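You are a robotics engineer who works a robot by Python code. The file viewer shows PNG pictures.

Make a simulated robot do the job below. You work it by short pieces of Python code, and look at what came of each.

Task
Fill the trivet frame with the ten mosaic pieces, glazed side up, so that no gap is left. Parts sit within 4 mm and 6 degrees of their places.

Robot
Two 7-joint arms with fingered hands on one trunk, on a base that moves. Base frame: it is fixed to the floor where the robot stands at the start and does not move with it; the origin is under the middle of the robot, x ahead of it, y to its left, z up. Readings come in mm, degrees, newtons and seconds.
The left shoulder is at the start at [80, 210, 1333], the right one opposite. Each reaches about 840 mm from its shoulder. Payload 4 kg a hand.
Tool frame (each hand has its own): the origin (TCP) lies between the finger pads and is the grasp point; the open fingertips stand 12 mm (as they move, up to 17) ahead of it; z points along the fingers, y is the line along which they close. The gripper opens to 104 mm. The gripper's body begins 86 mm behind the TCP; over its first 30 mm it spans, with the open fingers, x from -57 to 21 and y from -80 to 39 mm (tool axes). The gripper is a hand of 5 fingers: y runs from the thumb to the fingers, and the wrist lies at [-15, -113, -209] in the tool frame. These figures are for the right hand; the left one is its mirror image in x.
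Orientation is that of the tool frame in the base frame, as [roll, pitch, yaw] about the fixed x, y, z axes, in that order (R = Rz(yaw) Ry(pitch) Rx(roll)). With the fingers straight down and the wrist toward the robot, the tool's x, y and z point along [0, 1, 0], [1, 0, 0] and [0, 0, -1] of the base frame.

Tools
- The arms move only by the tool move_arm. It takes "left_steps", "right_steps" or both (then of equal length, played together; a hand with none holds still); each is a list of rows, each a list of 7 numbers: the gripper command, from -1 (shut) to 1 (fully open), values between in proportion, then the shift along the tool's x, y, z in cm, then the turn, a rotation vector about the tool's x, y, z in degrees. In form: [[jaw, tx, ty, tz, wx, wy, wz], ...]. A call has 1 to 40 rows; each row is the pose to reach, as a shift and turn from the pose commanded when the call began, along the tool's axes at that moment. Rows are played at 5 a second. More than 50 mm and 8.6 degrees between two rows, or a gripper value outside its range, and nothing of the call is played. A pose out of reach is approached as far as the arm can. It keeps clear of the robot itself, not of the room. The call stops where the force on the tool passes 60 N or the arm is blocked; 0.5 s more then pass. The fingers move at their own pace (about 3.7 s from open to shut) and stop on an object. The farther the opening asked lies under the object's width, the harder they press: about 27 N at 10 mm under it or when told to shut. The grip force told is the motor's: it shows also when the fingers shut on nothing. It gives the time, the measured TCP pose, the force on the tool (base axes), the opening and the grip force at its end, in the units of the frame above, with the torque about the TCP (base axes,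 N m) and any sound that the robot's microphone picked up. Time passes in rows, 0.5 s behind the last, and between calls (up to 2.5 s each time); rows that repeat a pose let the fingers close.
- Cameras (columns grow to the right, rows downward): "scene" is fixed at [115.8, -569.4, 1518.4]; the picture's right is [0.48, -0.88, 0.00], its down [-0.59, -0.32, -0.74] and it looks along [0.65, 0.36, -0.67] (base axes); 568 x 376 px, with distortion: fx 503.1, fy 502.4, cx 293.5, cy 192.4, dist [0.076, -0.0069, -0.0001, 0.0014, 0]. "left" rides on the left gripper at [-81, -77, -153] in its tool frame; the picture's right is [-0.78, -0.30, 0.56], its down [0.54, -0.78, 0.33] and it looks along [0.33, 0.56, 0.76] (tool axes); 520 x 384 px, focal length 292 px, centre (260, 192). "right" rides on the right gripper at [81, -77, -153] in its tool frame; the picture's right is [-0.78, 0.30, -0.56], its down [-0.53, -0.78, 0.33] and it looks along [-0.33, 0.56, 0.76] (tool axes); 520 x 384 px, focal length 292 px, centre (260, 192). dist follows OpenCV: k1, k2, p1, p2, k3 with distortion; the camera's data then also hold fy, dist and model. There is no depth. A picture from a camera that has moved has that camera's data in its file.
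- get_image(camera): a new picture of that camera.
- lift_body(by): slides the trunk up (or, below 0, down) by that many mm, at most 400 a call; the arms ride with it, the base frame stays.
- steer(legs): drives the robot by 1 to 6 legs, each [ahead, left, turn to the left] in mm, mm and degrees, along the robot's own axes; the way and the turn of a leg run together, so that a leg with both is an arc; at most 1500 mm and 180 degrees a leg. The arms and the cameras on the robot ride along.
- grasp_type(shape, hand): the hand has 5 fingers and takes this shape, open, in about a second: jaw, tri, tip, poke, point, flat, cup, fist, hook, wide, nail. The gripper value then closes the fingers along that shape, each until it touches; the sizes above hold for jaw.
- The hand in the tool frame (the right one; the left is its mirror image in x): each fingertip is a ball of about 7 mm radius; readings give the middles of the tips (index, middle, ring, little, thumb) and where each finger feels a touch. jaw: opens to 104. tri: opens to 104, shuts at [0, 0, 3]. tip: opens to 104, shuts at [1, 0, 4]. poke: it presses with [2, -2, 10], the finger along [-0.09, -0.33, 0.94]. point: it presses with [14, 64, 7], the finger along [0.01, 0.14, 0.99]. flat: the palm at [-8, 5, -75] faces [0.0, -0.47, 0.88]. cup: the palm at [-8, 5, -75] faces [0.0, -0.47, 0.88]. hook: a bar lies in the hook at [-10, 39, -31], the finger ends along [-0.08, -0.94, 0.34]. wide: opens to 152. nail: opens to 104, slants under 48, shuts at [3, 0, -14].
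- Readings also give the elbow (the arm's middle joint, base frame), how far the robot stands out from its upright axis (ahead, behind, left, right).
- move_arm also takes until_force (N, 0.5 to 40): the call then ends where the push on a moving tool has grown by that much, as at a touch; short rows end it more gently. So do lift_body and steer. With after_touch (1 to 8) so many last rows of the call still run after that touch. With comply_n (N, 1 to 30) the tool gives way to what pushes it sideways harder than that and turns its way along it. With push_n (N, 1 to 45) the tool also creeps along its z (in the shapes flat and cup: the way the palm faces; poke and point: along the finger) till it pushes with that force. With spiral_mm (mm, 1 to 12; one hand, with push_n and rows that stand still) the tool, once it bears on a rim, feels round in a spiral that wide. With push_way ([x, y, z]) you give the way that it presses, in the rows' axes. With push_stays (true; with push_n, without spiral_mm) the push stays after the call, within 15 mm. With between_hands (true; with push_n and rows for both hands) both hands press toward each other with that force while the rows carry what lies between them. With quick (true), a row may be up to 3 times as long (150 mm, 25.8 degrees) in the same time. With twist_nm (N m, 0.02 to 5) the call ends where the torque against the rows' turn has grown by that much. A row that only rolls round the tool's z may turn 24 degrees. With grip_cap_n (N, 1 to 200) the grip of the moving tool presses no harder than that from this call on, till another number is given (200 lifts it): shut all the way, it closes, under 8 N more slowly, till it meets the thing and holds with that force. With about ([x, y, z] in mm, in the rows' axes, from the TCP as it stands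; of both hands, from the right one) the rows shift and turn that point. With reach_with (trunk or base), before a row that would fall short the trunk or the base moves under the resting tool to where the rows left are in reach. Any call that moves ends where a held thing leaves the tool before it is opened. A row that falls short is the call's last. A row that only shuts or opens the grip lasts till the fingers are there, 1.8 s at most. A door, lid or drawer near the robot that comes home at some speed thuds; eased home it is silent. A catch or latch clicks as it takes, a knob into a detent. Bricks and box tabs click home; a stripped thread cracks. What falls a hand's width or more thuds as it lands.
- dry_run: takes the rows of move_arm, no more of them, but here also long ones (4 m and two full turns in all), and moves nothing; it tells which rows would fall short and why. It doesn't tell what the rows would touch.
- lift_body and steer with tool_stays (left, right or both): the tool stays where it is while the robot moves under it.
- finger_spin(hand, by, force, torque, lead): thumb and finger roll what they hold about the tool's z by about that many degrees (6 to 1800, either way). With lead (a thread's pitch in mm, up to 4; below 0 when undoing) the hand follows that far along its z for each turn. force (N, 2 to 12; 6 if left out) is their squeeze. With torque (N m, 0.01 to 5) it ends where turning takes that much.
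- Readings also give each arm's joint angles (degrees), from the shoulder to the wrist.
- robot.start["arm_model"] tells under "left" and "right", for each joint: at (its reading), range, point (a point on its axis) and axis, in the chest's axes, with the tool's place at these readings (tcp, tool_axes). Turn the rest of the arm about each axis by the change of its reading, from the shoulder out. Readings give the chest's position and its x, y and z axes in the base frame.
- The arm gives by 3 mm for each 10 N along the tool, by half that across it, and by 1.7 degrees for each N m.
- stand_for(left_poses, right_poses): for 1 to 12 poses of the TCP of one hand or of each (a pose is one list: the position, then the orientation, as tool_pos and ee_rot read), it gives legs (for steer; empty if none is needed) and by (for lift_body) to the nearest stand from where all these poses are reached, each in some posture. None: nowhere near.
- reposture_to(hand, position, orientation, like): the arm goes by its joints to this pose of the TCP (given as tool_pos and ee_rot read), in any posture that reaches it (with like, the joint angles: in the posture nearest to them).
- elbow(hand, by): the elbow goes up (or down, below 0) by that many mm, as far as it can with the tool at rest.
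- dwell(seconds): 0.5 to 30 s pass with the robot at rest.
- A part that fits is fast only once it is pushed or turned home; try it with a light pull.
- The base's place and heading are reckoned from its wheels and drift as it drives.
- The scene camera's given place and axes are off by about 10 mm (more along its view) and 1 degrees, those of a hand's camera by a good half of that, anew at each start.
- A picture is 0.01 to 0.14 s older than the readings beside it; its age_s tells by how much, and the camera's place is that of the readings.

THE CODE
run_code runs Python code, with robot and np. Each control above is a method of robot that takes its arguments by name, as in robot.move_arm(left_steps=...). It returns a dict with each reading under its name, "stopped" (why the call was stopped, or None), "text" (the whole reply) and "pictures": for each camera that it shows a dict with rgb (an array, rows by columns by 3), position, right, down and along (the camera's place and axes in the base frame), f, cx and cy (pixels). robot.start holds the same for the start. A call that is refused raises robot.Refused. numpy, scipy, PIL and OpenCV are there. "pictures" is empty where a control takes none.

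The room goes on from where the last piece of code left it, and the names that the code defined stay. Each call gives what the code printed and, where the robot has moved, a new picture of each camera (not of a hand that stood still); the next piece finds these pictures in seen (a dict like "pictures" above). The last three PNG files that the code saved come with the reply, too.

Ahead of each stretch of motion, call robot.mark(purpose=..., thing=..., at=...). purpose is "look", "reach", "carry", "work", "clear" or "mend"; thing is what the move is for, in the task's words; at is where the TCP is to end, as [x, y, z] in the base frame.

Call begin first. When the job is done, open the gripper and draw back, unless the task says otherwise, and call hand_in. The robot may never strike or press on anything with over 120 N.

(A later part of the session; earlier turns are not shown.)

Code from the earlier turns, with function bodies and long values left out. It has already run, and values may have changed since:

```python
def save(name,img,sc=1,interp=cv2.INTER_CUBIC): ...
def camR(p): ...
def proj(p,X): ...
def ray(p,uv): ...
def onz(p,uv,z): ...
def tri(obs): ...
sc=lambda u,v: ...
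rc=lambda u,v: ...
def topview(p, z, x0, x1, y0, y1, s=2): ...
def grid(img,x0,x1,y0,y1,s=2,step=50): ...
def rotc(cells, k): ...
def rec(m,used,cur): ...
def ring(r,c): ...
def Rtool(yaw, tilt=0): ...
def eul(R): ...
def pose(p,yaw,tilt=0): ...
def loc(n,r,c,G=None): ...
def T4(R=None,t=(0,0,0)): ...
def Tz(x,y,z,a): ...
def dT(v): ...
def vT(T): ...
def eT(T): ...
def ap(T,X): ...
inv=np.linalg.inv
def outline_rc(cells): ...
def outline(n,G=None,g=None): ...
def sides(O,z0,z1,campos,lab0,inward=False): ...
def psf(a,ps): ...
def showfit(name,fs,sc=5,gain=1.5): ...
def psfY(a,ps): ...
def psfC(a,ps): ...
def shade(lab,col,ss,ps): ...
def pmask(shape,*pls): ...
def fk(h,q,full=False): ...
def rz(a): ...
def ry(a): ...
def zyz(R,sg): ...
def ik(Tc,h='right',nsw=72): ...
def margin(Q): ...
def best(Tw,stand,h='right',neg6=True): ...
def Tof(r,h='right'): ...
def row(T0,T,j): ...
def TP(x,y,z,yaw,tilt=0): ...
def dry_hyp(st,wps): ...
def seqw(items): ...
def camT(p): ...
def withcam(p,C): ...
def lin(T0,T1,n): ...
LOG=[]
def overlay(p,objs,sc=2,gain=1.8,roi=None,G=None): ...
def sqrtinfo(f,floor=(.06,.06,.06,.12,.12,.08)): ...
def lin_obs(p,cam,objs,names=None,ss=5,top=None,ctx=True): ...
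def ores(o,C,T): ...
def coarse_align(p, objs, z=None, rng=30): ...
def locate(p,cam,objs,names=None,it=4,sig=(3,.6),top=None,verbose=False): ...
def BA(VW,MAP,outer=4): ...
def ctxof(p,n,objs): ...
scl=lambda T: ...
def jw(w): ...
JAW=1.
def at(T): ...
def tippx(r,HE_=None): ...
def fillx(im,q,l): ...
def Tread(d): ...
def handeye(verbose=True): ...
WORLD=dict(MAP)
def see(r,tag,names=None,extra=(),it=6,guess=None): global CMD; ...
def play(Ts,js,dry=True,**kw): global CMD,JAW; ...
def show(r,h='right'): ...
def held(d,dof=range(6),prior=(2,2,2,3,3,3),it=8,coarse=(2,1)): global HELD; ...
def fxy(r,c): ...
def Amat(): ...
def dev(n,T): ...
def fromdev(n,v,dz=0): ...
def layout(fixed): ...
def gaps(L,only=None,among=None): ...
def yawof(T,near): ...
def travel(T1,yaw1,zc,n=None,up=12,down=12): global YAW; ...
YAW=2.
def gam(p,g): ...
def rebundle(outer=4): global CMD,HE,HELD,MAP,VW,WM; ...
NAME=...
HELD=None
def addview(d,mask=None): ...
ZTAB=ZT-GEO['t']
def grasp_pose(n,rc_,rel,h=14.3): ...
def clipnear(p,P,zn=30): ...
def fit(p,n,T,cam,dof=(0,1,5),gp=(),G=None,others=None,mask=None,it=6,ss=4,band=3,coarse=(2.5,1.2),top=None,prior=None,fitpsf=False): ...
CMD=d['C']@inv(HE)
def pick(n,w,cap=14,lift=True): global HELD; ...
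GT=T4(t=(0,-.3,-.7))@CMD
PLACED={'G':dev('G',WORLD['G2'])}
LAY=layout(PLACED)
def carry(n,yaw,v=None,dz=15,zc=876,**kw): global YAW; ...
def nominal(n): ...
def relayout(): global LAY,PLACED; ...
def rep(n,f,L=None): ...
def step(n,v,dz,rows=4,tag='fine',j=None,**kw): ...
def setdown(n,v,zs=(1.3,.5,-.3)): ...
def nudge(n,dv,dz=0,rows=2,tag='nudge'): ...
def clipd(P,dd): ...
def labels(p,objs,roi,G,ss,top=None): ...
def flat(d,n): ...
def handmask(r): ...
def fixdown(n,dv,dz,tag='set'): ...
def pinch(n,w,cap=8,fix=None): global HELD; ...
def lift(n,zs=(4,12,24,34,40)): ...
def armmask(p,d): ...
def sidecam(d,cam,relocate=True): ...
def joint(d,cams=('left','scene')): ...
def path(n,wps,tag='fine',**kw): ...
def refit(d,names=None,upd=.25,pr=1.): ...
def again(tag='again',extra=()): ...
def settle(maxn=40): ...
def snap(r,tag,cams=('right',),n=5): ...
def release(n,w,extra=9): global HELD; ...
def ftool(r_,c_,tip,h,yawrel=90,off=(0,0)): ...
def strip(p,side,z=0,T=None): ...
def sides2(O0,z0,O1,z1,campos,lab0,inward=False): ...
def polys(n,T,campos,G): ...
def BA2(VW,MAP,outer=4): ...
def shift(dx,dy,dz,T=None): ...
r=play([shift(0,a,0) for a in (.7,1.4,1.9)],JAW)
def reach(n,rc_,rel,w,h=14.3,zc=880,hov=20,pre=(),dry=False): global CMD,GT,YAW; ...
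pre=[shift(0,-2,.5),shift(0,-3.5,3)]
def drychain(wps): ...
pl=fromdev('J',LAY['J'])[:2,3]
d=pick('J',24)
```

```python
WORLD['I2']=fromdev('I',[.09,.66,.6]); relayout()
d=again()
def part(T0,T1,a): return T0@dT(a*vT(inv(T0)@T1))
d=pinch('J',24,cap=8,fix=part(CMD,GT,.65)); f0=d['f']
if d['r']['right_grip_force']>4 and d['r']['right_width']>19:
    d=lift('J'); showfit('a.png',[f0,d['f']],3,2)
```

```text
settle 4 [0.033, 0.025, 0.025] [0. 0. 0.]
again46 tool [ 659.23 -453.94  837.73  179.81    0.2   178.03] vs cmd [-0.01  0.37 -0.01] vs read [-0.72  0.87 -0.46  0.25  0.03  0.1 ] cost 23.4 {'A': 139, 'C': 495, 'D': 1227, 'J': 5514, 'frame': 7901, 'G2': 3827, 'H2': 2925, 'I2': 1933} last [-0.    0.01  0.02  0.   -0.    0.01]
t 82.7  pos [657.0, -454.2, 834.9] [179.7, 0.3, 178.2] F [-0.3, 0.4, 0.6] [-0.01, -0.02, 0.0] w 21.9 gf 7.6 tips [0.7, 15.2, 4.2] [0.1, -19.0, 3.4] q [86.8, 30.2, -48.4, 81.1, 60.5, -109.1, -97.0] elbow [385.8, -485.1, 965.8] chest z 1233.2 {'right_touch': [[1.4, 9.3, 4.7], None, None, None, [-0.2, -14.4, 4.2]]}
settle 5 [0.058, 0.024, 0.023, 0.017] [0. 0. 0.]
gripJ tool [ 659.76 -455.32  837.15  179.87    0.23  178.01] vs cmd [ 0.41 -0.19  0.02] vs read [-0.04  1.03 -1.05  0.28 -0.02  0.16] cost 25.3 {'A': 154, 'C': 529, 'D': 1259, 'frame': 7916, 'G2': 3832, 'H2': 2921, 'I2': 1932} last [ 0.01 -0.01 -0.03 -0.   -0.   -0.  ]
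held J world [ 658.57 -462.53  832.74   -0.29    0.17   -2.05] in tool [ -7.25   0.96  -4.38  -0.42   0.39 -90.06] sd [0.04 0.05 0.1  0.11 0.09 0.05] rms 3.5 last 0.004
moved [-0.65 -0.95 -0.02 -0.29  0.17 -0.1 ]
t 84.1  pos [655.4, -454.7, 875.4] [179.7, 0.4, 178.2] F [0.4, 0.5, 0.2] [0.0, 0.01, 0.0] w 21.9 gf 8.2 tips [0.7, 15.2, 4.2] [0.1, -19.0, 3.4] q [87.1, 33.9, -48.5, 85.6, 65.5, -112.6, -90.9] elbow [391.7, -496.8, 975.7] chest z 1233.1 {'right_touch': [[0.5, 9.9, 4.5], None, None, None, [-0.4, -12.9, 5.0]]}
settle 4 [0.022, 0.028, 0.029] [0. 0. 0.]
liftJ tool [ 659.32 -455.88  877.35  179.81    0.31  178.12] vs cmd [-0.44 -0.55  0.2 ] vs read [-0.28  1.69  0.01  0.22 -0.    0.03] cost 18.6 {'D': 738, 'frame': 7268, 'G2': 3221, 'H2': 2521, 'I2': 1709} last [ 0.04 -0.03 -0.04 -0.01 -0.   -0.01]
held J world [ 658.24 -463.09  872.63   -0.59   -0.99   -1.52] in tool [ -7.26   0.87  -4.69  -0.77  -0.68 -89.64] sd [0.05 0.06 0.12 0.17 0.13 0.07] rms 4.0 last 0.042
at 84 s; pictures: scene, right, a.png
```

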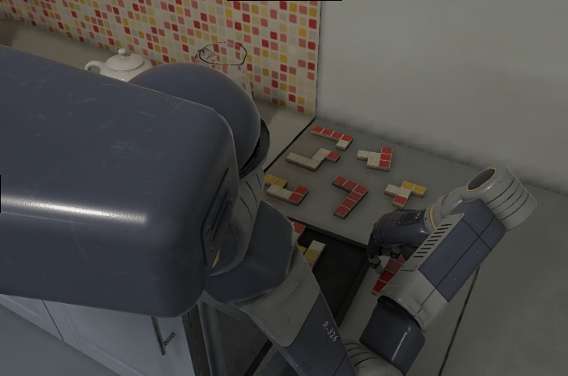

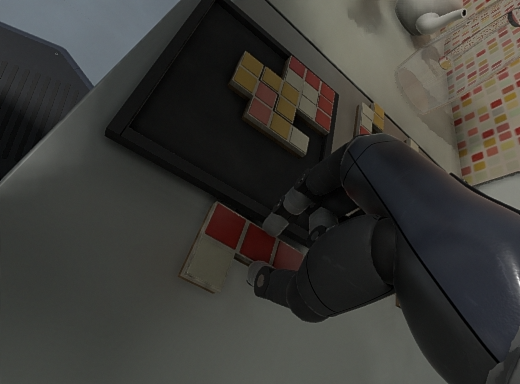

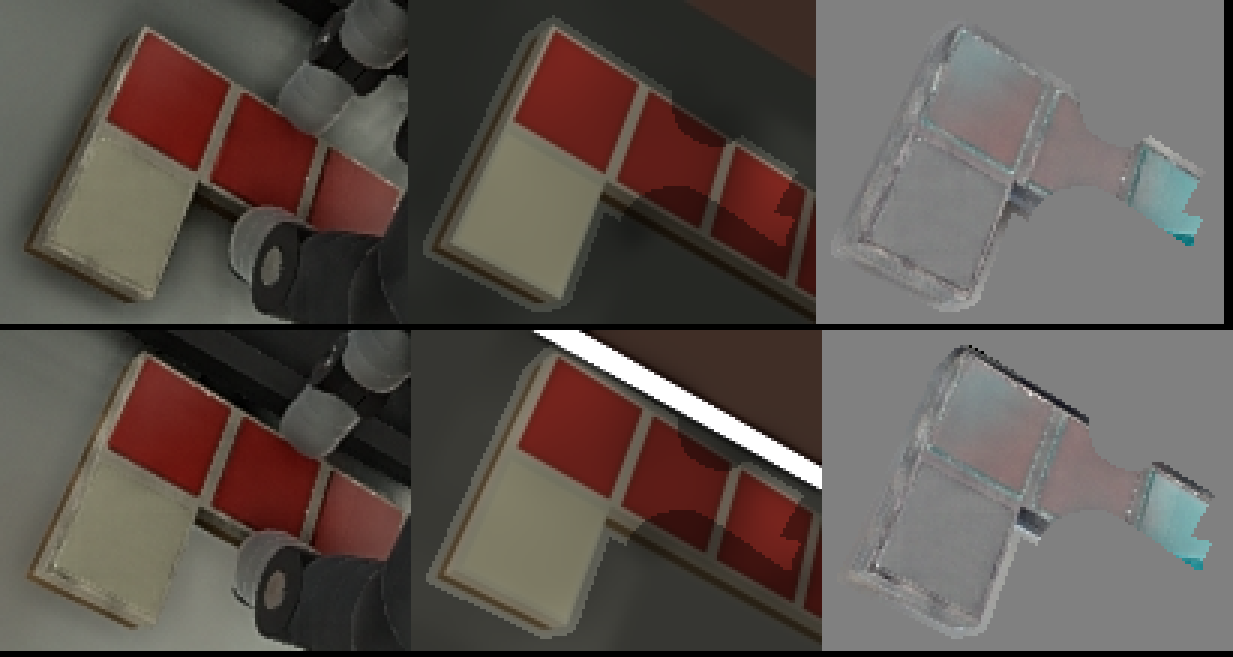

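```python
fit.__code__=fit.__code__.replace(co_consts=tuple(.4 if (isinstance(c,float) and c==.05) else c for c in fit.__code__.co_consts))
d=carry('J',92,np.array([.8,.7,0]),dz=15.5); refit(d,upd=None); Tj=joint(d)
```

```text
t 87.5  pos [704.8, -318.3, 859.6] [179.3, -0.7, 92.3] F [0.4, 0.2, 0.5] [0.03, -0.01, 0.02] w 21.9 gf 8.1 tips [0.7, 15.2, 4.2] [0.1, -19.0, 3.4] q [73.3, -3.2, -53.8, 114.5, 0.3, -74.9, -3.4] elbow [318.3, -333.8, 933.8] chest z 1233.3 {'right_touch': [[0.7, 9.9, 4.5], None, None, None, [0.1, -14.0, 4.7]]}
settle 4 [0.021, 0.014, 0.026] [0. 0. 0.]
overJ tool [ 709.14 -322.11  861.31  179.38   -0.82   92.17] vs cmd [ 0.5  -1.24 -0.86] vs read [-0.58  0.24  0.18  0.01  0.04  0.02] cost 21.6 {'A': 309, 'B': 1716, 'C': 2186, 'D': 6768, 'E': 3151, 'F': 510, 'frame': 6588, 'G2': 7624, 'H2': 12974, 'I2': 12840} last [ 0.02  0.04  0.01  0.01 -0.01  0.  ]
held J world [ 701.71 -321.25  856.98    0.28    0.28  -87.38] in tool [ -7.44   1.07  -4.26  -0.35  -0.54 -89.54] sd [0.04 0.05 0.09 0.11 0.09 0.05] rms 3.7 last 0.004
dev [ 1.05 -0.38  0.3 ] bottom [ 1.1  -0.33  0.3 ] target [ 0.36  0.84 -0.12] height 15.08 (corners 14.77..15.37) {'J+yH': 2.82, 'J-xH': 1.19, 'J+xrim': -0.44, 'J-xG': 2.11, 'J-yG': 0.44}
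  G2 [-0.33 -0.17  0.33] change [-0.02  0.1   0.06] sd [0.01 0.01 0.02] 7625
  H2 [0.35 1.51 0.51] change [ 0.07 -0.03 -0.02] sd [0.01 0.01 0.01] 12956
  I2 [0.07 0.63 0.52] change [-0.02 -0.03 -0.08] sd [0.01 0.01 0.01] 12837
joint 3 2.5 dev [ 1.05 -0.39  0.33] bottom [ 1.11 -0.33  0.33] target [ 0.36  0.84 -0.12] height 15.03 (corners 14.69..15.34) {'J+yH': 2.84, 'J-xH': 1.19, 'J+xrim': -0.47, 'J-xG': 2.11, 'J-yG': 0.42}
at 88 s; pictures: scene, right, a.png
```

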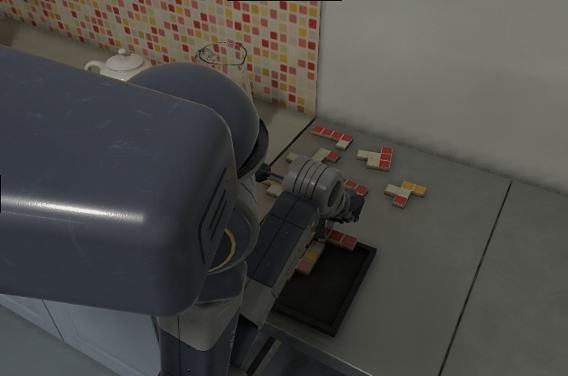

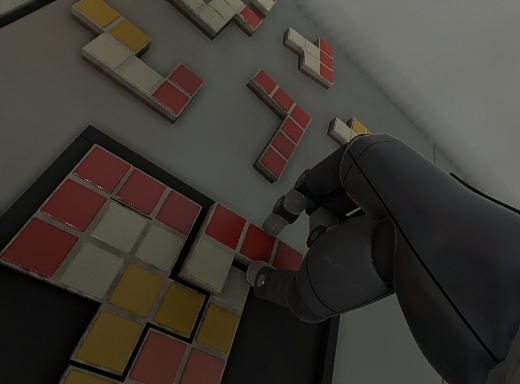

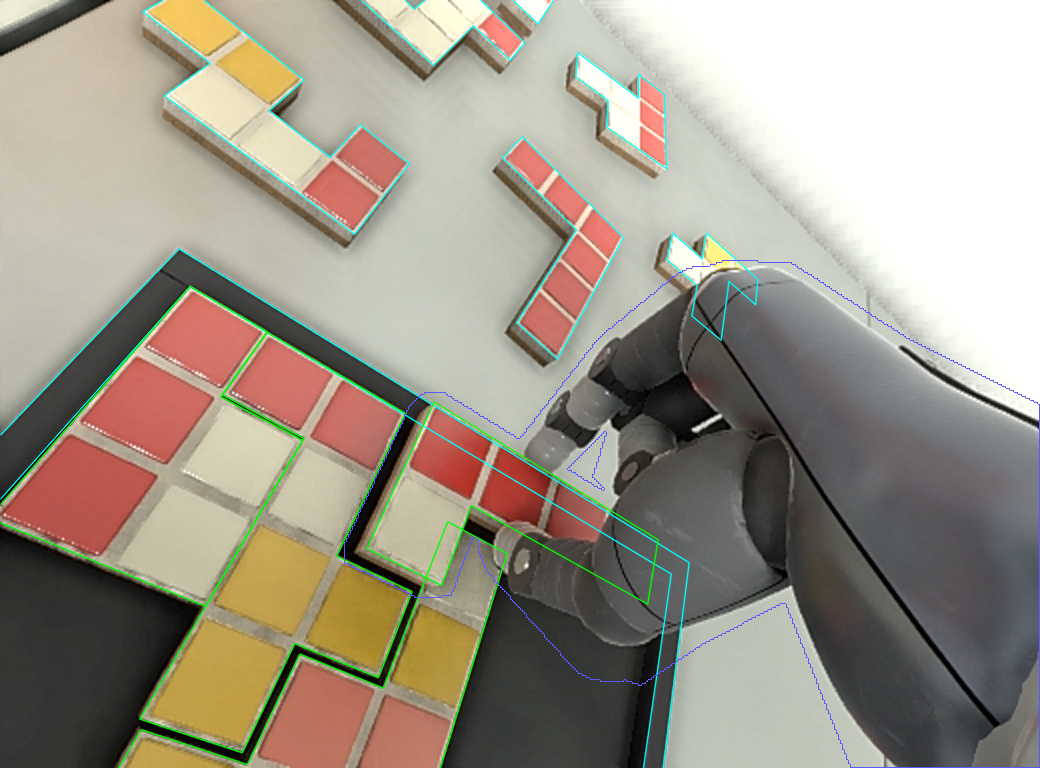

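```python
refit(d,upd=.0)
d=path('J',[((.8,.45,0),13,2),((.8,.45,0),8.6,3)])
```

```text
G2 [-0.33 -0.17  0.33] change [-0.02  0.1   0.06] sd [0.01 0.01 0.02] 7625
   updated
  H2 [0.35 1.51 0.51] change [ 0.07 -0.03 -0.02] sd [0.01 0.01 0.01] 12956
   updated
  I2 [0.07 0.63 0.52] change [-0.02 -0.03 -0.08] sd [0.01 0.01 0.01] 12838
   updated
t 89.6  pos [704.9, -317.9, 852.3] [179.9, -0.6, 91.8] F [-0.5, -0.9, 0.1] [0.01, 0.0, -0.01] w 21.9 gf 8.1 tips [0.7, 15.2, 4.2] [0.9, -18.8, 1.9] q [73.0, -3.7, -53.7, 113.5, -0.6, -74.2, -3.0] elbow [317.4, -331.8, 936.0] chest z 1233.3 {'right_touch': [[1.4, 10.0, 4.5], None, None, None, [1.0, -13.9, 5.4]]}
settle 4 [0.012, 0.014, 0.013] [0. 0. 0.]
fineJ50 tool [ 708.74 -321.61  854.5   179.92   -0.56   91.74] vs cmd [-0.14 -0.31 -0.3 ] vs read [-0.61  0.12 -0.64 -0.02 -0.07  0.02] cost 23.8 {'A': 117, 'B': 1783, 'C': 1659, 'D': 6825, 'E': 3304, 'F': 659, 'frame': 7011, 'G2': 7711, 'H2': 13287, 'I2': 13684} last [ 0.01 -0.04  0.   -0.01 -0.   -0.  ]
held J world [ 701.55 -320.33  850.12    0.13   -0.04  -90.  ] in tool [ -7.15   1.46  -4.38   0.07  -0.6  -91.73] sd [0.03 0.05 0.09 0.09 0.07 0.04] rms 3.8 last 0.036
dev [ 0.92  0.54 -2.33] bottom [ 0.95  0.54 -2.33] target [ 0.38  0.88 -0.13] height 8.22 (corners 8.12..8.30) {'J+yH': 0.44, 'J-xH': 1.79, 'J+xrim': -1.71, 'J-xG': 1.63, 'J-yG': 1.49}
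at 90 s; pictures: scene, right
```

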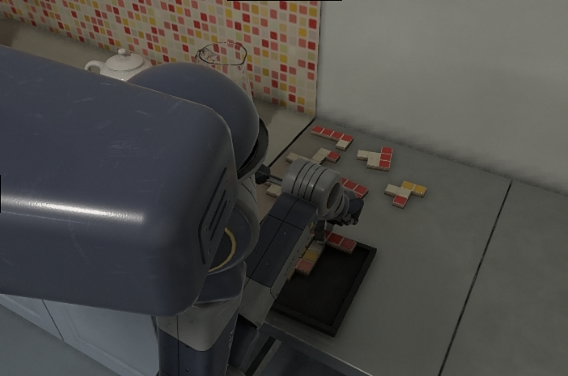

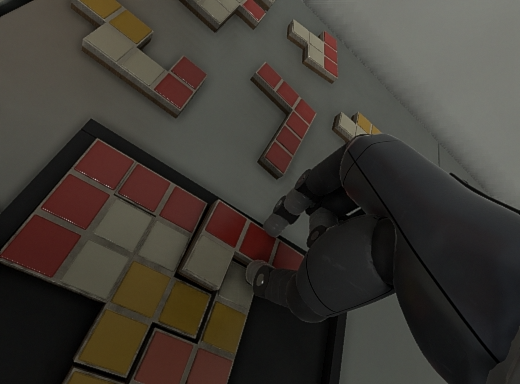

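```python
d=again(); refit(d,upd=.3); v=d['v']
d=nudge('J',np.array([.55-v[0],.5-v[1],-.1-v[2]])*[.6,.6,.9],0.1,rows=3)
```

```text
settle 4 [0.013, 0.015, 0.026] [0. 0. 0.]
again51 tool [ 708.74 -321.61  854.5   179.92   -0.56   91.74] vs cmd [ 0. -0.  0.] vs read [-0.61  0.12 -0.64 -0.02 -0.07  0.03] cost 24.4 {'A': 117, 'B': 1783, 'C': 1654, 'D': 6826, 'E': 3304, 'F': 660, 'frame': 7000, 'G2': 7835, 'H2': 13296, 'I2': 13686} last [ 0.01 -0.02  0.   -0.   -0.   -0.  ]
held J world [ 701.56 -320.34  850.14    0.12   -0.08  -90.  ] in tool [ -7.15   1.45  -4.37   0.06  -0.64 -91.73] sd [0.03 0.05 0.1  0.09 0.07 0.04] rms 3.8 last 0.014
dev [ 0.93  0.54 -2.32] bottom [ 0.95  0.52 -2.32] target [ 0.38  0.88 -0.13] height 8.24 (corners 8.11..8.35) {'J+yH': 0.46, 'J-xH': 1.8, 'J+xrim': -1.72, 'J-xG': 1.63, 'J-yG': 1.48}
  G2 [-0.33 -0.18  0.37] change [-0.   -0.01  0.04] sd [0.01 0.01 0.02] 7825
  H2 [0.35 1.5  0.47] change [-0.   -0.02 -0.04] sd [0.01 0.01 0.01] 13289
  I2 [0.08 0.63 0.51] change [ 0.02  0.   -0.01] sd [0.01 0.01 0.01] 13677
t 90.4  pos [703.1, -318.3, 851.7] [179.9, -0.4, 93.7] F [-0.8, 0.3, 0.2] [-0.01, 0.01, -0.01] w 21.5 gf 8.1 tips [0.7, 15.2, 4.2] [0.1, -19.1, 0.8] q [73.0, -3.4, -53.3, 113.4, 0.9, -74.4, -5.2] elbow [320.0, -333.9, 934.3] chest z 1233.3 {'right_touch': [[1.0, 11.3, 4.3], None, None, None, [0.0, -14.2, 5.6]]}
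settle 4 [0.021, 0.025, 0.013] [0. 0. 0.]
nudgeJ52 tool [ 708.52 -320.96  854.32  180.     -0.48   93.61] vs cmd [-0.03  0.44 -0.28] vs read [-0.14  1.13 -0.19 -0.   -0.04 -0.02] cost 21.9 {'A': 225, 'B': 1741, 'C': 1831, 'D': 6539, 'E': 3239, 'F': 443, 'frame': 6994, 'G2': 8592, 'H2': 12951, 'I2': 13342} last [-0.04 -0.03 -0.01 -0.01  0.01 -0.  ]
held J world [ 701.38 -320.39  849.92   -0.1    -0.35  -86.78] in tool [ -7.09   0.98  -4.41  -0.09  -0.83 -90.39] sd [0.04 0.05 0.1  0.09 0.07 0.04] rms 4.1 last 0.014
dev [0.76 0.49 0.89] bottom [0.74 0.43 0.89] target [ 0.38  0.88 -0.13] height 8.02 (corners 7.73..8.38) {'J+yH': 2.05, 'J-xH': 0.44, 'J+xrim': -0.67, 'J-xG': 1.59, 'J-yG': 0.72}
at 90 s; pictures: scene
```

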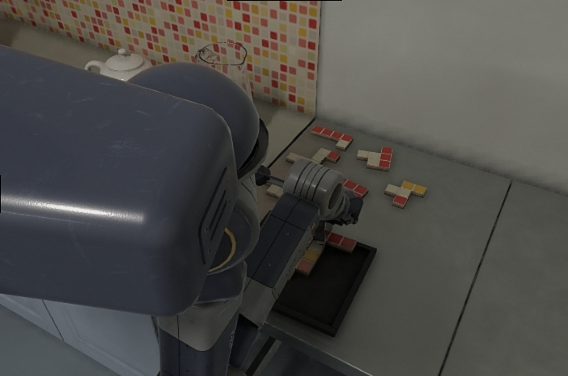

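```python
d=nudge('J',(-.1,0,-.7),0.7,rows=2); refit(d,upd=.3)
```

```text
t 91.2  pos [703.5, -319.1, 853.4] [179.6, -0.6, 93.2] F [-0.4, 0.3, -1.3] [-0.01, 0.03, -0.02] w 21.5 gf 8.0 tips [0.7, 15.2, 4.2] [0.1, -19.1, 0.8] q [73.2, -4.0, -53.0, 113.7, 0.7, -73.9, -5.3] elbow [314.5, -327.8, 934.1] chest z 1233.3 {'right_touch': [[0.5, 10.8, 5.2], None, None, None, [0.9, -13.9, 5.1]]}
settle 4 [0.013, 0.033, 0.018] [0. 0. 0.]
nudgeJ53 tool [ 708.36 -321.81  854.95  179.61   -0.64   93.05] vs cmd [-0.06 -0.76 -0.07] vs read [ 0.27  0.55  0.45 -0.01  0.04 -0.02] cost 26.1 {'A': 226, 'B': 1731, 'C': 1864, 'D': 6611, 'E': 3218, 'F': 498, 'frame': 6931, 'G2': 8373, 'H2': 13134, 'I2': 13391} last [ 0.05  0.04  0.01  0.01 -0.01  0.01]
held J world [ 701.28 -321.21  850.49    0.23   -0.09  -87.16] in tool [ -7.07   0.92  -4.42  -0.16  -0.74 -90.2 ] sd [0.04 0.05 0.1  0.1  0.07 0.04] rms 4.0 last 0.004
dev [ 0.61 -0.32  0.51] bottom [ 0.66 -0.34  0.51] target [ 0.38  0.88 -0.13] height 8.59 (corners 8.39..8.75) {'J+yH': 2.93, 'J-xH': 0.64, 'J+xrim': -0.21, 'J-xG': 1.63, 'J-yG': 0.17}
  G2 [-0.33 -0.16  0.32] change [-0.    0.01 -0.01] sd [0.01 0.01 0.02] 8376
  H2 [0.36 1.51 0.47] change [ 0.01 -0.   -0.04] sd [0.01 0.01 0.01] 13138
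  I2 [0.09 0.64 0.51] change [ 0.03  0.01 -0.01] sd [0.01 0.01 0.01] 13387
at 91 s; pictures: scene
```

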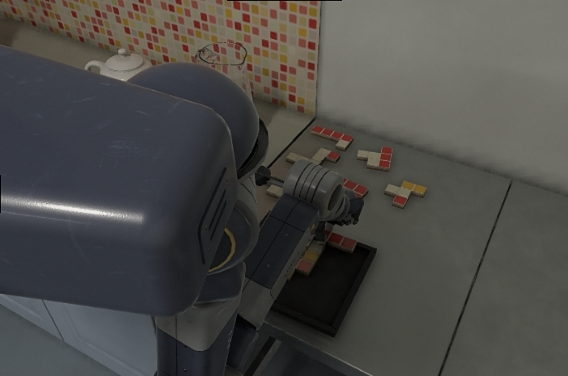

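```python
d=release('J',24,extra=7); d['q']['mask']=d['right']['mask']; refit(d,upd=.2)
```

```text
t 92.5  pos [703.5, -319.0, 853.5] [179.6, -0.5, 93.3] F [0.4, -0.1, 0.8] [0.02, -0.02, 0.01] w 33.1 gf 0.0 tips [-0.7, 21.9, 4.4] [-0.4, -22.7, 2.4] q [73.2, -4.0, -53.0, 113.7, 0.7, -73.9, -5.3] elbow [314.5, -327.8, 934.1] chest z 1233.3 {'left_mean force': [0.01, 0.01, 0.11], 'right_mean force': [0.06, -0.08, -0.06]}
settle 4 [0.016, 0.013, 0.021] [0. 0. 0.]
relJ54 tool [ 708.44 -321.74  855.02  179.61   -0.64   93.09] vs cmd [0.08 0.07 0.07] vs read [ 0.29  0.57  0.48 -0.02  0.09 -0.  ] cost 21.3 {'A': 229, 'B': 1727, 'C': 1874, 'D': 6615, 'E': 3211, 'F': 489, 'frame': 7217, 'G2': 8338, 'H2': 12696, 'I2': 13386} last [ 0.02  0.01 -0.01  0.01 -0.01 -0.  ]
held J world [ 700.18 -321.77  841.86   -0.72    0.28  -87.64] in tool [ -8.34   0.26 -13.11  -1.11  -0.37 -90.72] sd [0.03 0.04 0.07 0.1  0.07 0.04] rms 4.1 last 0.004
dev [-0.51 -0.84  0.03] bottom [-0.64 -0.79  0.03] target [ 0.38  0.88 -0.13] height -0.04 (corners -0.54..0.57) {'J+yH': 3.1, 'J-xH': -0.52, 'J+xrim': 1.57, 'J-xG': 0.34, 'J-yG': -0.14}
flat 4.25 dev [-0.45 -0.86  0.03] bottom [-0.45 -0.86  0.03] target [ 0.38  0.88 -0.13] height 0.00 (corners 0.00..0.00) {'J+yH': 3.17, 'J-xH': -0.32, 'J+xrim': 1.38, 'J-xG': 0.54, 'J-yG': -0.21}
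  G2 [-0.34 -0.25  0.22] change [-0.01 -0.08 -0.11] sd [0.01 0.01 0.02] 8947
  H2 [0.28 1.5  0.38] change [-0.07 -0.01 -0.13] sd [0.01 0.01 0.01] 13562
  I2 [0.09 0.66 0.5 ] change [ 0.02  0.03 -0.02] sd [0.01 0.01 0.01] 13381
  J2 [-0.44 -0.86  0.04] change [0.01 0.   0.01] sd [0.01 0.02 0.03] 4974
at 93 s; pictures: scene, right, a.png
```

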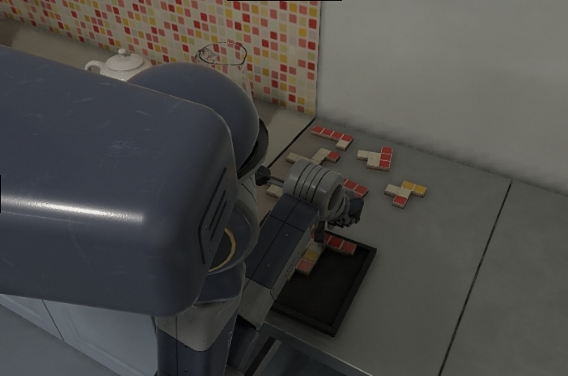

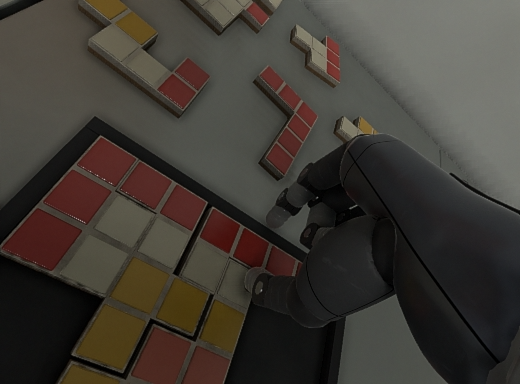

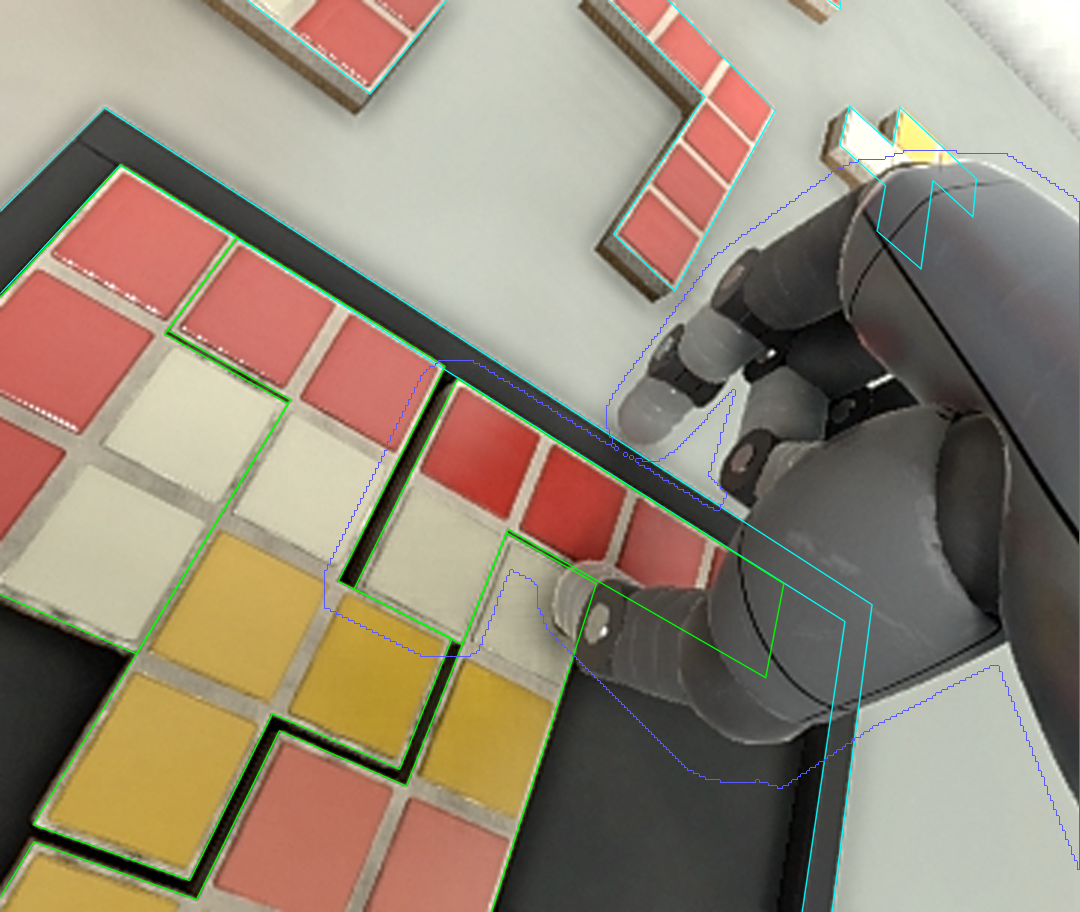

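```python
DD={d['tag']:d for d in LOG}
print('wall',onz(DD['lowG']['q'],[(140,3),(210,62),(292,132)],ZTAB),onz(DD['lowI']['q'],[(243,3),(338,80)],ZTAB))
g,y=grasp_pose('F',(.83,.5),0); pl=fromdev('F',LAY['F'])[:2,3]
print(drychain([(*CMD[:2,3],876,92),(*g[:2,3],876,y),(*g[:3,3],y),(*g[:2,3],876,y),(*pl,876,92),(*pl,845,92)]))
print(reach('F',(.83,.5),0,60,h=13.8,zc=874,dry=True))
```

```text
wall [[1078.14 -352.85  821.9 ]
 [1077.31 -415.99  821.9 ]
 [1075.17 -506.9   821.9 ]] [[1070.74 -448.49  821.9 ]
 [1066.32 -581.4   821.9 ]]
every row is in reach
every row is in reach
at 93 s; pictures: scene
```

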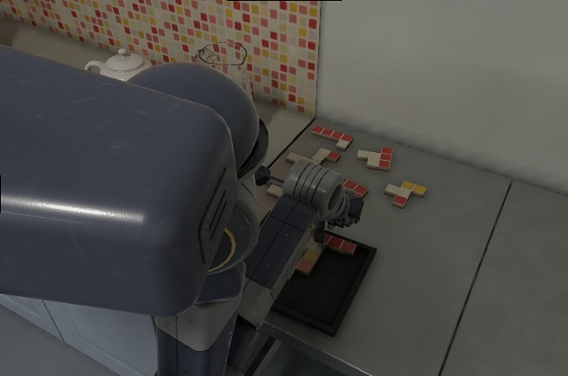

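```python
def pick(n,w):
    d=again(); r=play(lin(CMD,GT,5),JAW); d=see(r,'low'+n,it=10,guess=CMD); e=vT(inv(CMD)@GT); print('err',e)
    save('a.png',overlay(d['q'],WORLD,2,gain=2.2)); return d
d=reach('F',(.83,.5),0,60,h=13.8,zc=874); d=pick('F',49)
```

```text
t 97.3  pos [906.5, -386.1, 855.8] [-179.9, 0.1, 1.8] F [-0.7, 0.1, 0.0] [-0.02, 0.01, 0.0] w 57.5 gf 0.1 tips [0.1, 35.8, 4.0] [0.4, -38.3, 2.8] q [20.6, 59.5, -34.3, 31.8, -6.8, -95.5, 103.2] elbow [596.2, -363.8, 1063.9] chest z 1232.1 {}
settle 4 [0.015, 0.011, 0.018] [0. 0. 0.]
preF tool [ 908.86 -390.18  856.47 -179.99    0.25    1.71] vs cmd [-1.83  0.05  0.77] vs read [-1.5  -0.91  0.05 -0.15 -0.13  0.02] cost 22.0 {'B': 15828, 'E': 1434, 'F': 5437, 'frame': 826, 'J2': 184} last [ 0.14 -0.05 -0.07 -0.01 -0.03  0.  ]
target [ 910.69 -390.22  835.7   180.      0.      1.69]
settle 4 [0.011, 0.014, 0.018] [0. 0. 0.]
again56 tool [ 908.94 -390.15  856.81 -179.74    0.14    1.72] vs cmd [0.08 0.03 0.34] vs read [-1.42 -0.93 -0.3   0.11 -0.02  0.01] cost 12.5 {'B': 15757, 'E': 1453, 'F': 5428, 'frame': 821, 'J2': 185} last [ 0.02 -0.04  0.01 -0.01 -0.01 -0.  ]
t 98.6  pos [908.0, -385.8, 834.1] [179.7, -0.1, 1.7] F [-0.3, 0.2, 0.6] [0.02, 0.0, 0.03] w 57.5 gf 0.0 tips [0.1, 35.8, 4.0] [0.4, -38.3, 2.8] q [18.9, 59.7, -34.1, 26.3, -7.0, -91.2, 105.0] elbow [600.2, -357.9, 1066.6] chest z 1232.1 {}
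settle 4 [0.015, 0.017, 0.013] [0. 0. 0.]
lowF tool [ 911.24 -389.98  835.56  179.74   -0.2     1.79] vs cmd [ 0.54  0.24 -0.14] vs read [-0.97  0.19 -0.48  0.1   0.1  -0.06] cost 5.9 {'B': 19108, 'E': 1175, 'F': 5292} last [ 0.03 -0.02 -0.01 -0.   -0.01 -0.  ]
err [-0.55  0.23 -0.14  0.26 -0.2   0.1 ]
at 99 s; pictures: scene, right, a.png
```

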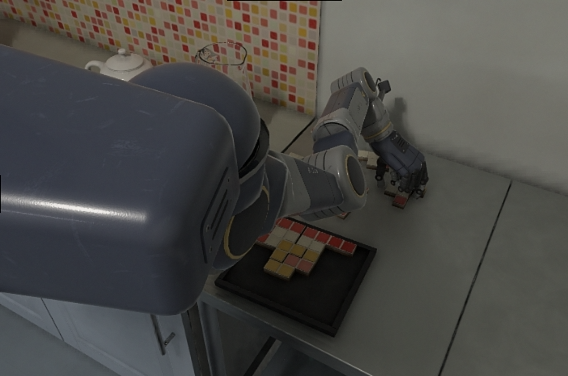

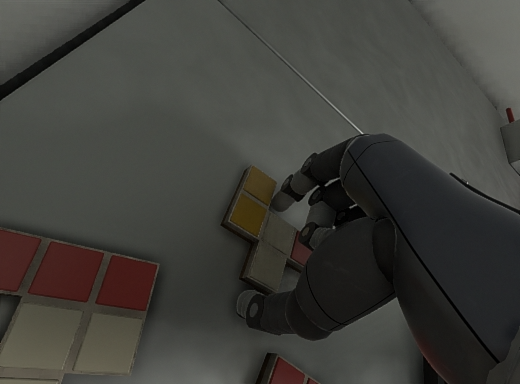

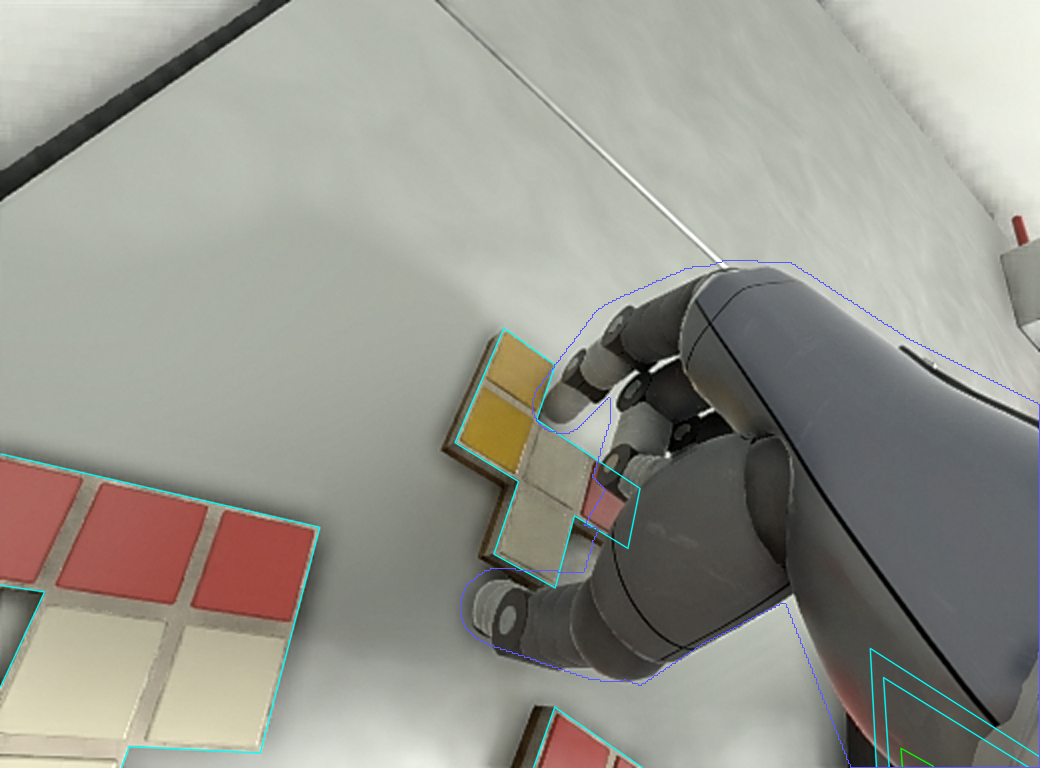

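```python
d=pinch('F',49,cap=8)
if d['r']['right_grip_force']>4 and d['r']['right_width']>43:
    robot.mark(purpose='carry',thing=NAME['F'],at=at(fromdev('F',LAY['F'])@inv(HELD[1])))
    d=carry('F',92,np.array([-1.5,-1,0]),dz=16,zc=872); refit(d,upd=None); Tj=joint(d)
```

```text
t 99.9  pos [907.9, -385.9, 833.9] [179.7, -0.1, 1.7] F [0.2, 0.8, 0.5] [0.01, 0.01, 0.0] w 44.8 gf 8.1 tips [0.6, 29.3, 3.5] [-0.4, -31.1, 2.4] q [18.9, 59.7, -34.1, 26.3, -7.0, -91.3, 105.0] elbow [600.2, -357.9, 1066.6] chest z 1232.1 {'left_mean force': [-0.23, -0.12, 0.13], 'right_mean force': [0.08, 0.04, -0.09], 'right_touch': [[0.3, 24.0, 3.8], None, None, None, [-1.2, -25.3, 2.7]]}
settle 4 [0.02, 0.021, 0.022] [0. 0. 0.]
gripF tool [ 911.2  -390.11  835.27  179.84   -0.23    1.79] vs cmd [-0.03 -0.13 -0.29] vs read [-0.92  0.22 -0.37  0.2   0.15 -0.08] cost 3.3 {'B': 19105, 'E': 1159} last [-0.02 -0.01  0.01 -0.    0.01 -0.  ]
held F world [ 912.01 -401.32  832.8     0.45   -0.16    1.27] in tool [11.23  0.44 -2.51  0.6   0.07 89.47] sd [0.08 0.12 0.21 0.17 0.16 0.09] rms 4.6 last 0.268
moved [ 0.22  0.58  0.03  0.45 -0.16 -0.42]
t 104.6  pos [617.0, -362.2, 859.9] [179.6, 0.3, 92.4] F [0.5, 0.3, -0.5] [0.02, 0.02, -0.01] w 44.6 gf 8.0 tips [0.6, 29.3, 3.5] [-0.4, -31.1, 2.4] q [75.4, -25.3, -32.0, 127.9, 6.4, -73.9, -33.3] elbow [261.4, -234.7, 969.0] chest z 1233.5 {'right_touch': [[0.6, 23.8, 3.7], None, None, None, [0.1, -25.4, 3.0]]}
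settle 4 [0.023, 0.021, 0.035] [0. 0. 0.]
overF tool [ 622.11 -364.88  861.29  179.74    0.22   92.37] vs cmd [2.45 0.92 1.  ] vs read [ 0.83  1.21 -0.19  0.06  0.02 -0.04] cost 22.3 {'B': 821, 'D': 1132, 'E': 2291, 'frame': 13259, 'G2': 8830, 'H2': 7690, 'I2': 7640, 'J2': 3962} last [-0.   -0.01  0.   -0.    0.   -0.  ]
held F world [ 633.32 -363.86  859.38    0.2     1.06   92.61] in tool [11.23  0.56 -1.96  0.46  0.84 90.25] sd [0.05 0.07 0.1  0.09 0.1  0.06] rms 3.4 last 0.005
dev [ 0.99 -0.18  0.29] bottom [ 0.95 -0.38  0.29] target [-0.33 -0.15  0.06] height 17.48 (corners 16.76..18.29) {'F+yG': 0.99, 'F-yrim': 0.52}
  G2 [-0.35 -0.23  0.17] change [-0.02 -0.06 -0.16] sd [0.01 0.01 0.01] 8822
  H2 [0.24 1.46 0.38] change [-0.11 -0.05 -0.13] sd [0.01 0.01 0.01] 7682
  I2 [0.09 0.58 0.52] change [ 0.02 -0.04  0.  ] sd [0.01 0.01 0.02] 7636
  J2 [-0.49 -0.77  0.01] change [-0.04  0.08 -0.02] sd [0.01 0.02 0.03] 3967
joint 3 3.4 dev [ 1.02 -0.2   0.26] bottom [ 0.97 -0.39  0.26] target [-0.33 -0.15  0.06] height 17.51 (corners 16.77..18.31) {'F+yG': 1.0, 'F-yrim': 0.52}
at 105 s; pictures: scene, right, a.png
```

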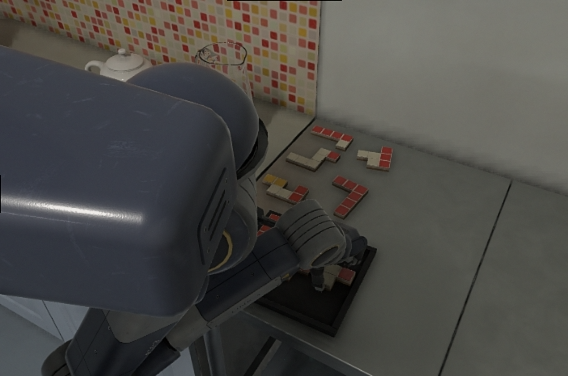

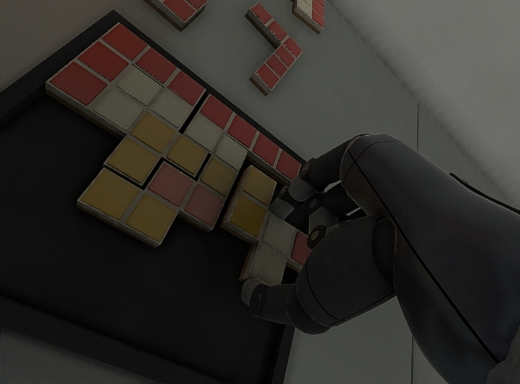

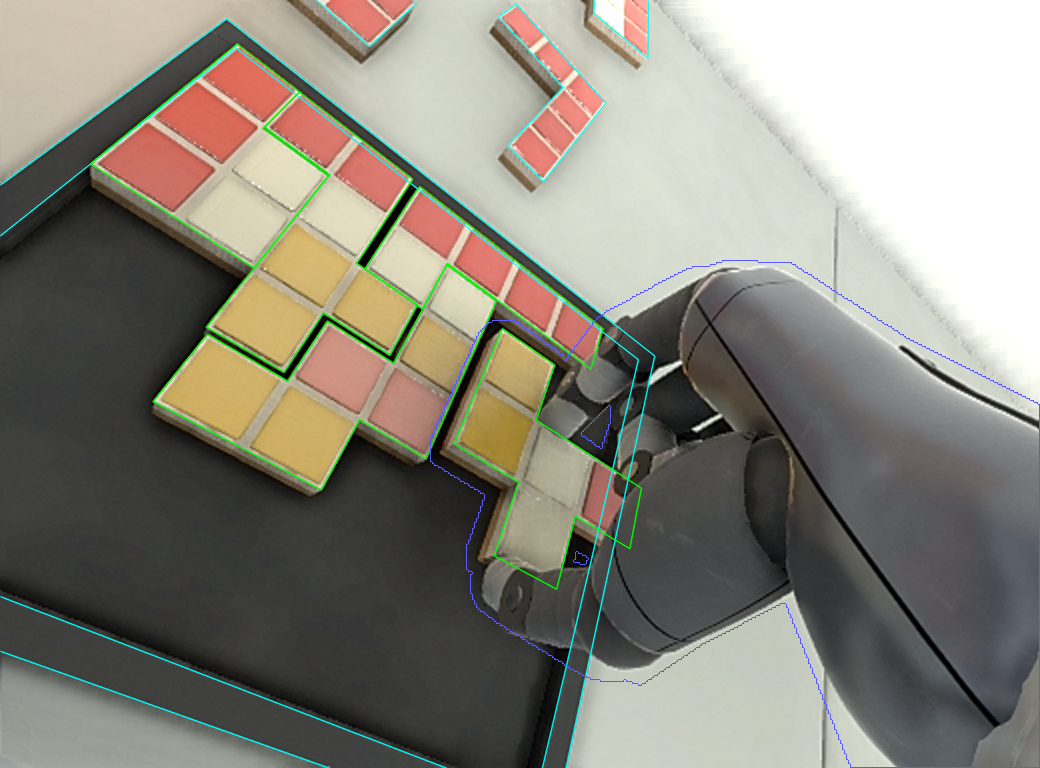

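```python
d=again(); refit(d,upd=0.)
d=path('F',[((-1.2,-.6,0),12,3),((-1.2,-.55,0),8.5,2),((-1.2,-.25,0),2.3,4)],until_force=4)
```

```text
settle 5 [0.06, 0.018, 0.056, 0.014] [0. 0. 0.]
again60 tool [ 622.11 -364.87  861.3   179.74    0.22   92.37] vs cmd [-0.    0.    0.01] vs read [ 0.84  1.21 -0.2   0.06  0.01 -0.04] cost 21.8 {'B': 821, 'D': 1132, 'E': 2292, 'frame': 13266, 'G2': 8820, 'H2': 7689, 'I2': 7638, 'J2': 3960} last [-0.01 -0.01 -0.01 -0.    0.   -0.  ]
held F world [ 633.34 -363.87  859.36    0.2     1.04   92.63] in tool [11.25  0.54 -1.99  0.45  0.82 90.26] sd [0.05 0.07 0.11 0.09 0.1  0.06] rms 3.3 last 0.016
dev [ 1.   -0.19  0.3 ] bottom [ 0.97 -0.38  0.3 ] target [-0.33 -0.15  0.06] height 17.46 (corners 16.75..18.26) {'F+yG': 1.0, 'F-yrim': 0.51}
  G2 [-0.35 -0.22  0.17] change [-0.02 -0.05 -0.16] sd [0.01 0.01 0.01] 8812
   updated
  H2 [0.24 1.46 0.38] change [-0.11 -0.05 -0.13] sd [0.01 0.01 0.01] 7681
   updated
  I2 [0.09 0.58 0.51] change [ 0.03 -0.05 -0.01] sd [0.01 0.01 0.02] 7637
   updated
  J2 [-0.47 -0.8   0.03] change [-0.02  0.05 -0.  ] sd [0.01 0.01 0.02] 3966
   updated
t 106.8  pos [614.2, -362.3, 843.4] [179.3, -0.9, 92.4] F [-0.8, 0.9, -0.5] [-0.01, 0.01, 0.0] w 44.4 gf 7.8 tips [0.6, 29.3, 3.5] [1.4, -30.2, 2.4] q [75.3, -26.8, -28.9, 125.6, 9.8, -70.9, -36.3] elbow [258.6, -226.0, 975.1] chest z 1233.5 {'right_touch': [[0.5, 24.1, 4.0], None, None, None, [1.2, -24.7, 3.0]]}
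settle 4 [0.018, 0.031, 0.016] [0. 0. 0.]
fineF61 tool [ 620.17 -365.61  845.75  179.34   -1.     92.32] vs cmd [ 0.27 -0.61 -0.35] vs read [ 0.22  1.98  0.05 -0.04 -0.    0.  ] cost 17.0 {'B': 566, 'D': 507, 'E': 2285, 'frame': 14441, 'G2': 9251, 'H2': 8267, 'I2': 8214, 'J2': 4376} last [ 0.03  0.04  0.02  0.01 -0.01  0.  ]
held F world [ 631.6  -364.49  843.61   -0.29   -0.39   91.45] in tool [11.45  0.63 -2.28  0.36  0.62 89.14] sd [0.06 0.09 0.13 0.1  0.11 0.07] rms 3.8 last 0.023
dev [-0.76 -0.73 -0.88] bottom [-0.7  -0.66 -0.88] target [-0.35 -0.17  0.03] height 1.71 (corners 1.37..2.11) {'F+yG': 1.01, 'F-yrim': 0.11}
at 107 s; pictures: scene, right
```

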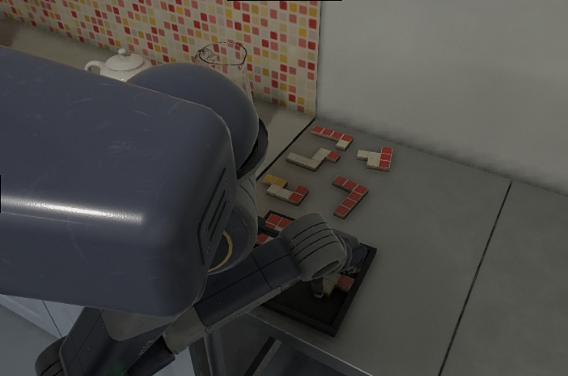

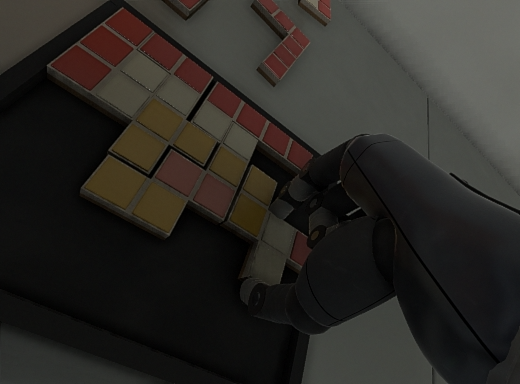

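```python
d=again()
d=fixdown('F',(-.2,.5,.3),-1.9); v=flat(d,'F')
L=layout({**PLACED,'F':v}); print(sorted(gaps(L).items(),key=lambda q:q[1])[:24])
```

```text
settle 4 [0.028, 0.024, 0.02] [0. 0. 0.]
again62 tool [ 620.17 -365.62  845.73  179.34   -1.01   92.32] vs cmd [ 0.   -0.01 -0.02] vs read [ 0.21  1.98  0.07 -0.04  0.01  0.  ] cost 16.0 {'B': 566, 'D': 507, 'E': 2285, 'frame': 14442, 'G2': 9258, 'H2': 8264, 'I2': 8214, 'J2': 4378} last [ 0.02  0.02  0.01  0.   -0.    0.  ]
held F world [ 631.6  -364.5   843.6    -0.31   -0.4    91.46] in tool [11.44  0.62 -2.28  0.33  0.62 89.15] sd [0.06 0.09 0.13 0.1  0.11 0.07] rms 3.9 last 0.005
dev [-0.76 -0.75 -0.87] bottom [-0.7  -0.67 -0.87] target [-0.35 -0.17  0.03] height 1.70 (corners 1.34..2.12) {'F+yG': 1.03, 'F-yrim': 0.1}
t 107.9  pos [614.7, -361.5, 842.4] [179.3, -0.9, 92.9] F [0.2, -1.2, 0.7] [0.02, 0.04, 0.0] w 44.4 gf 8.0 tips [0.6, 29.3, 3.5] [-0.5, -31.1, 3.1] q [75.0, -27.1, -28.4, 125.4, 10.2, -70.7, -37.2] elbow [258.4, -225.4, 973.7] chest z 1233.6 {'right_touch': [[-0.1, 24.5, 3.1], None, None, None, [0.3, -25.1, 3.4]]}
settle 5 [0.059, 0.031, 0.022, 0.016] [0. 0. 0.]
setF63 tool [ 619.05 -364.86  843.8   179.39   -1.     92.83] vs cmd [-0.91  0.33 -0.04] vs read [-0.26  0.57  0.38  0.04  0.   -0.01] cost 16.7 {'B': 576, 'D': 450, 'E': 2252, 'frame': 14754, 'G2': 9081, 'H2': 8211, 'I2': 8126, 'J2': 4317} last [-0.01  0.03 -0.03  0.    0.    0.  ]
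held F world [ 630.61 -363.85  841.72   -0.34   -0.09   92.71] in tool [11.58  0.41 -2.21  0.27  0.91 89.89] sd [0.07 0.09 0.13 0.1  0.11 0.07] rms 3.9 last 0.003
dev [-1.72 -0.06  0.38] bottom [-1.66 -0.04  0.38] target [-0.35 -0.17  0.03] height -0.18 (corners -0.43..0.09) {'F+yG': 0.48, 'F-yrim': 0.84}
flat 3.92 dev [-1.77  0.04  0.18] bottom [-1.77  0.04  0.18] target [-0.35 -0.17  0.03] height 0.00 (corners 0.00..0.00) {'F+yG': 0.54, 'F-yrim': 0.96}
[('H+yI', -0.16), ('H+xJ', -0.15), ('I+yrim', 0.0), ('G+yJ', 0.06), ('A-xrim', 0.11), ('A+xD', 0.17), ('D+xF', 0.25), ('B-yrim', 0.39), ('E+yrim', 0.4), ('C+yE', 0.43), ('B+yJ', 0.5), ('C-yH', 0.5), ('C+xG', 0.52), ('F+yG', 0.54), ('D+yG', 0.61), ('G+xJ', 0.62), ('E-xrim', 0.62), ('D-yF', 0.62), ('H-xI', 0.64), ('H+xrim', 0.64), ('C-xE', 0.64), ('D-yrim', 0.76), ('C-xrim', 0.77), ('I+xrim', 0.84)]
at 108 s; pictures: scene
```

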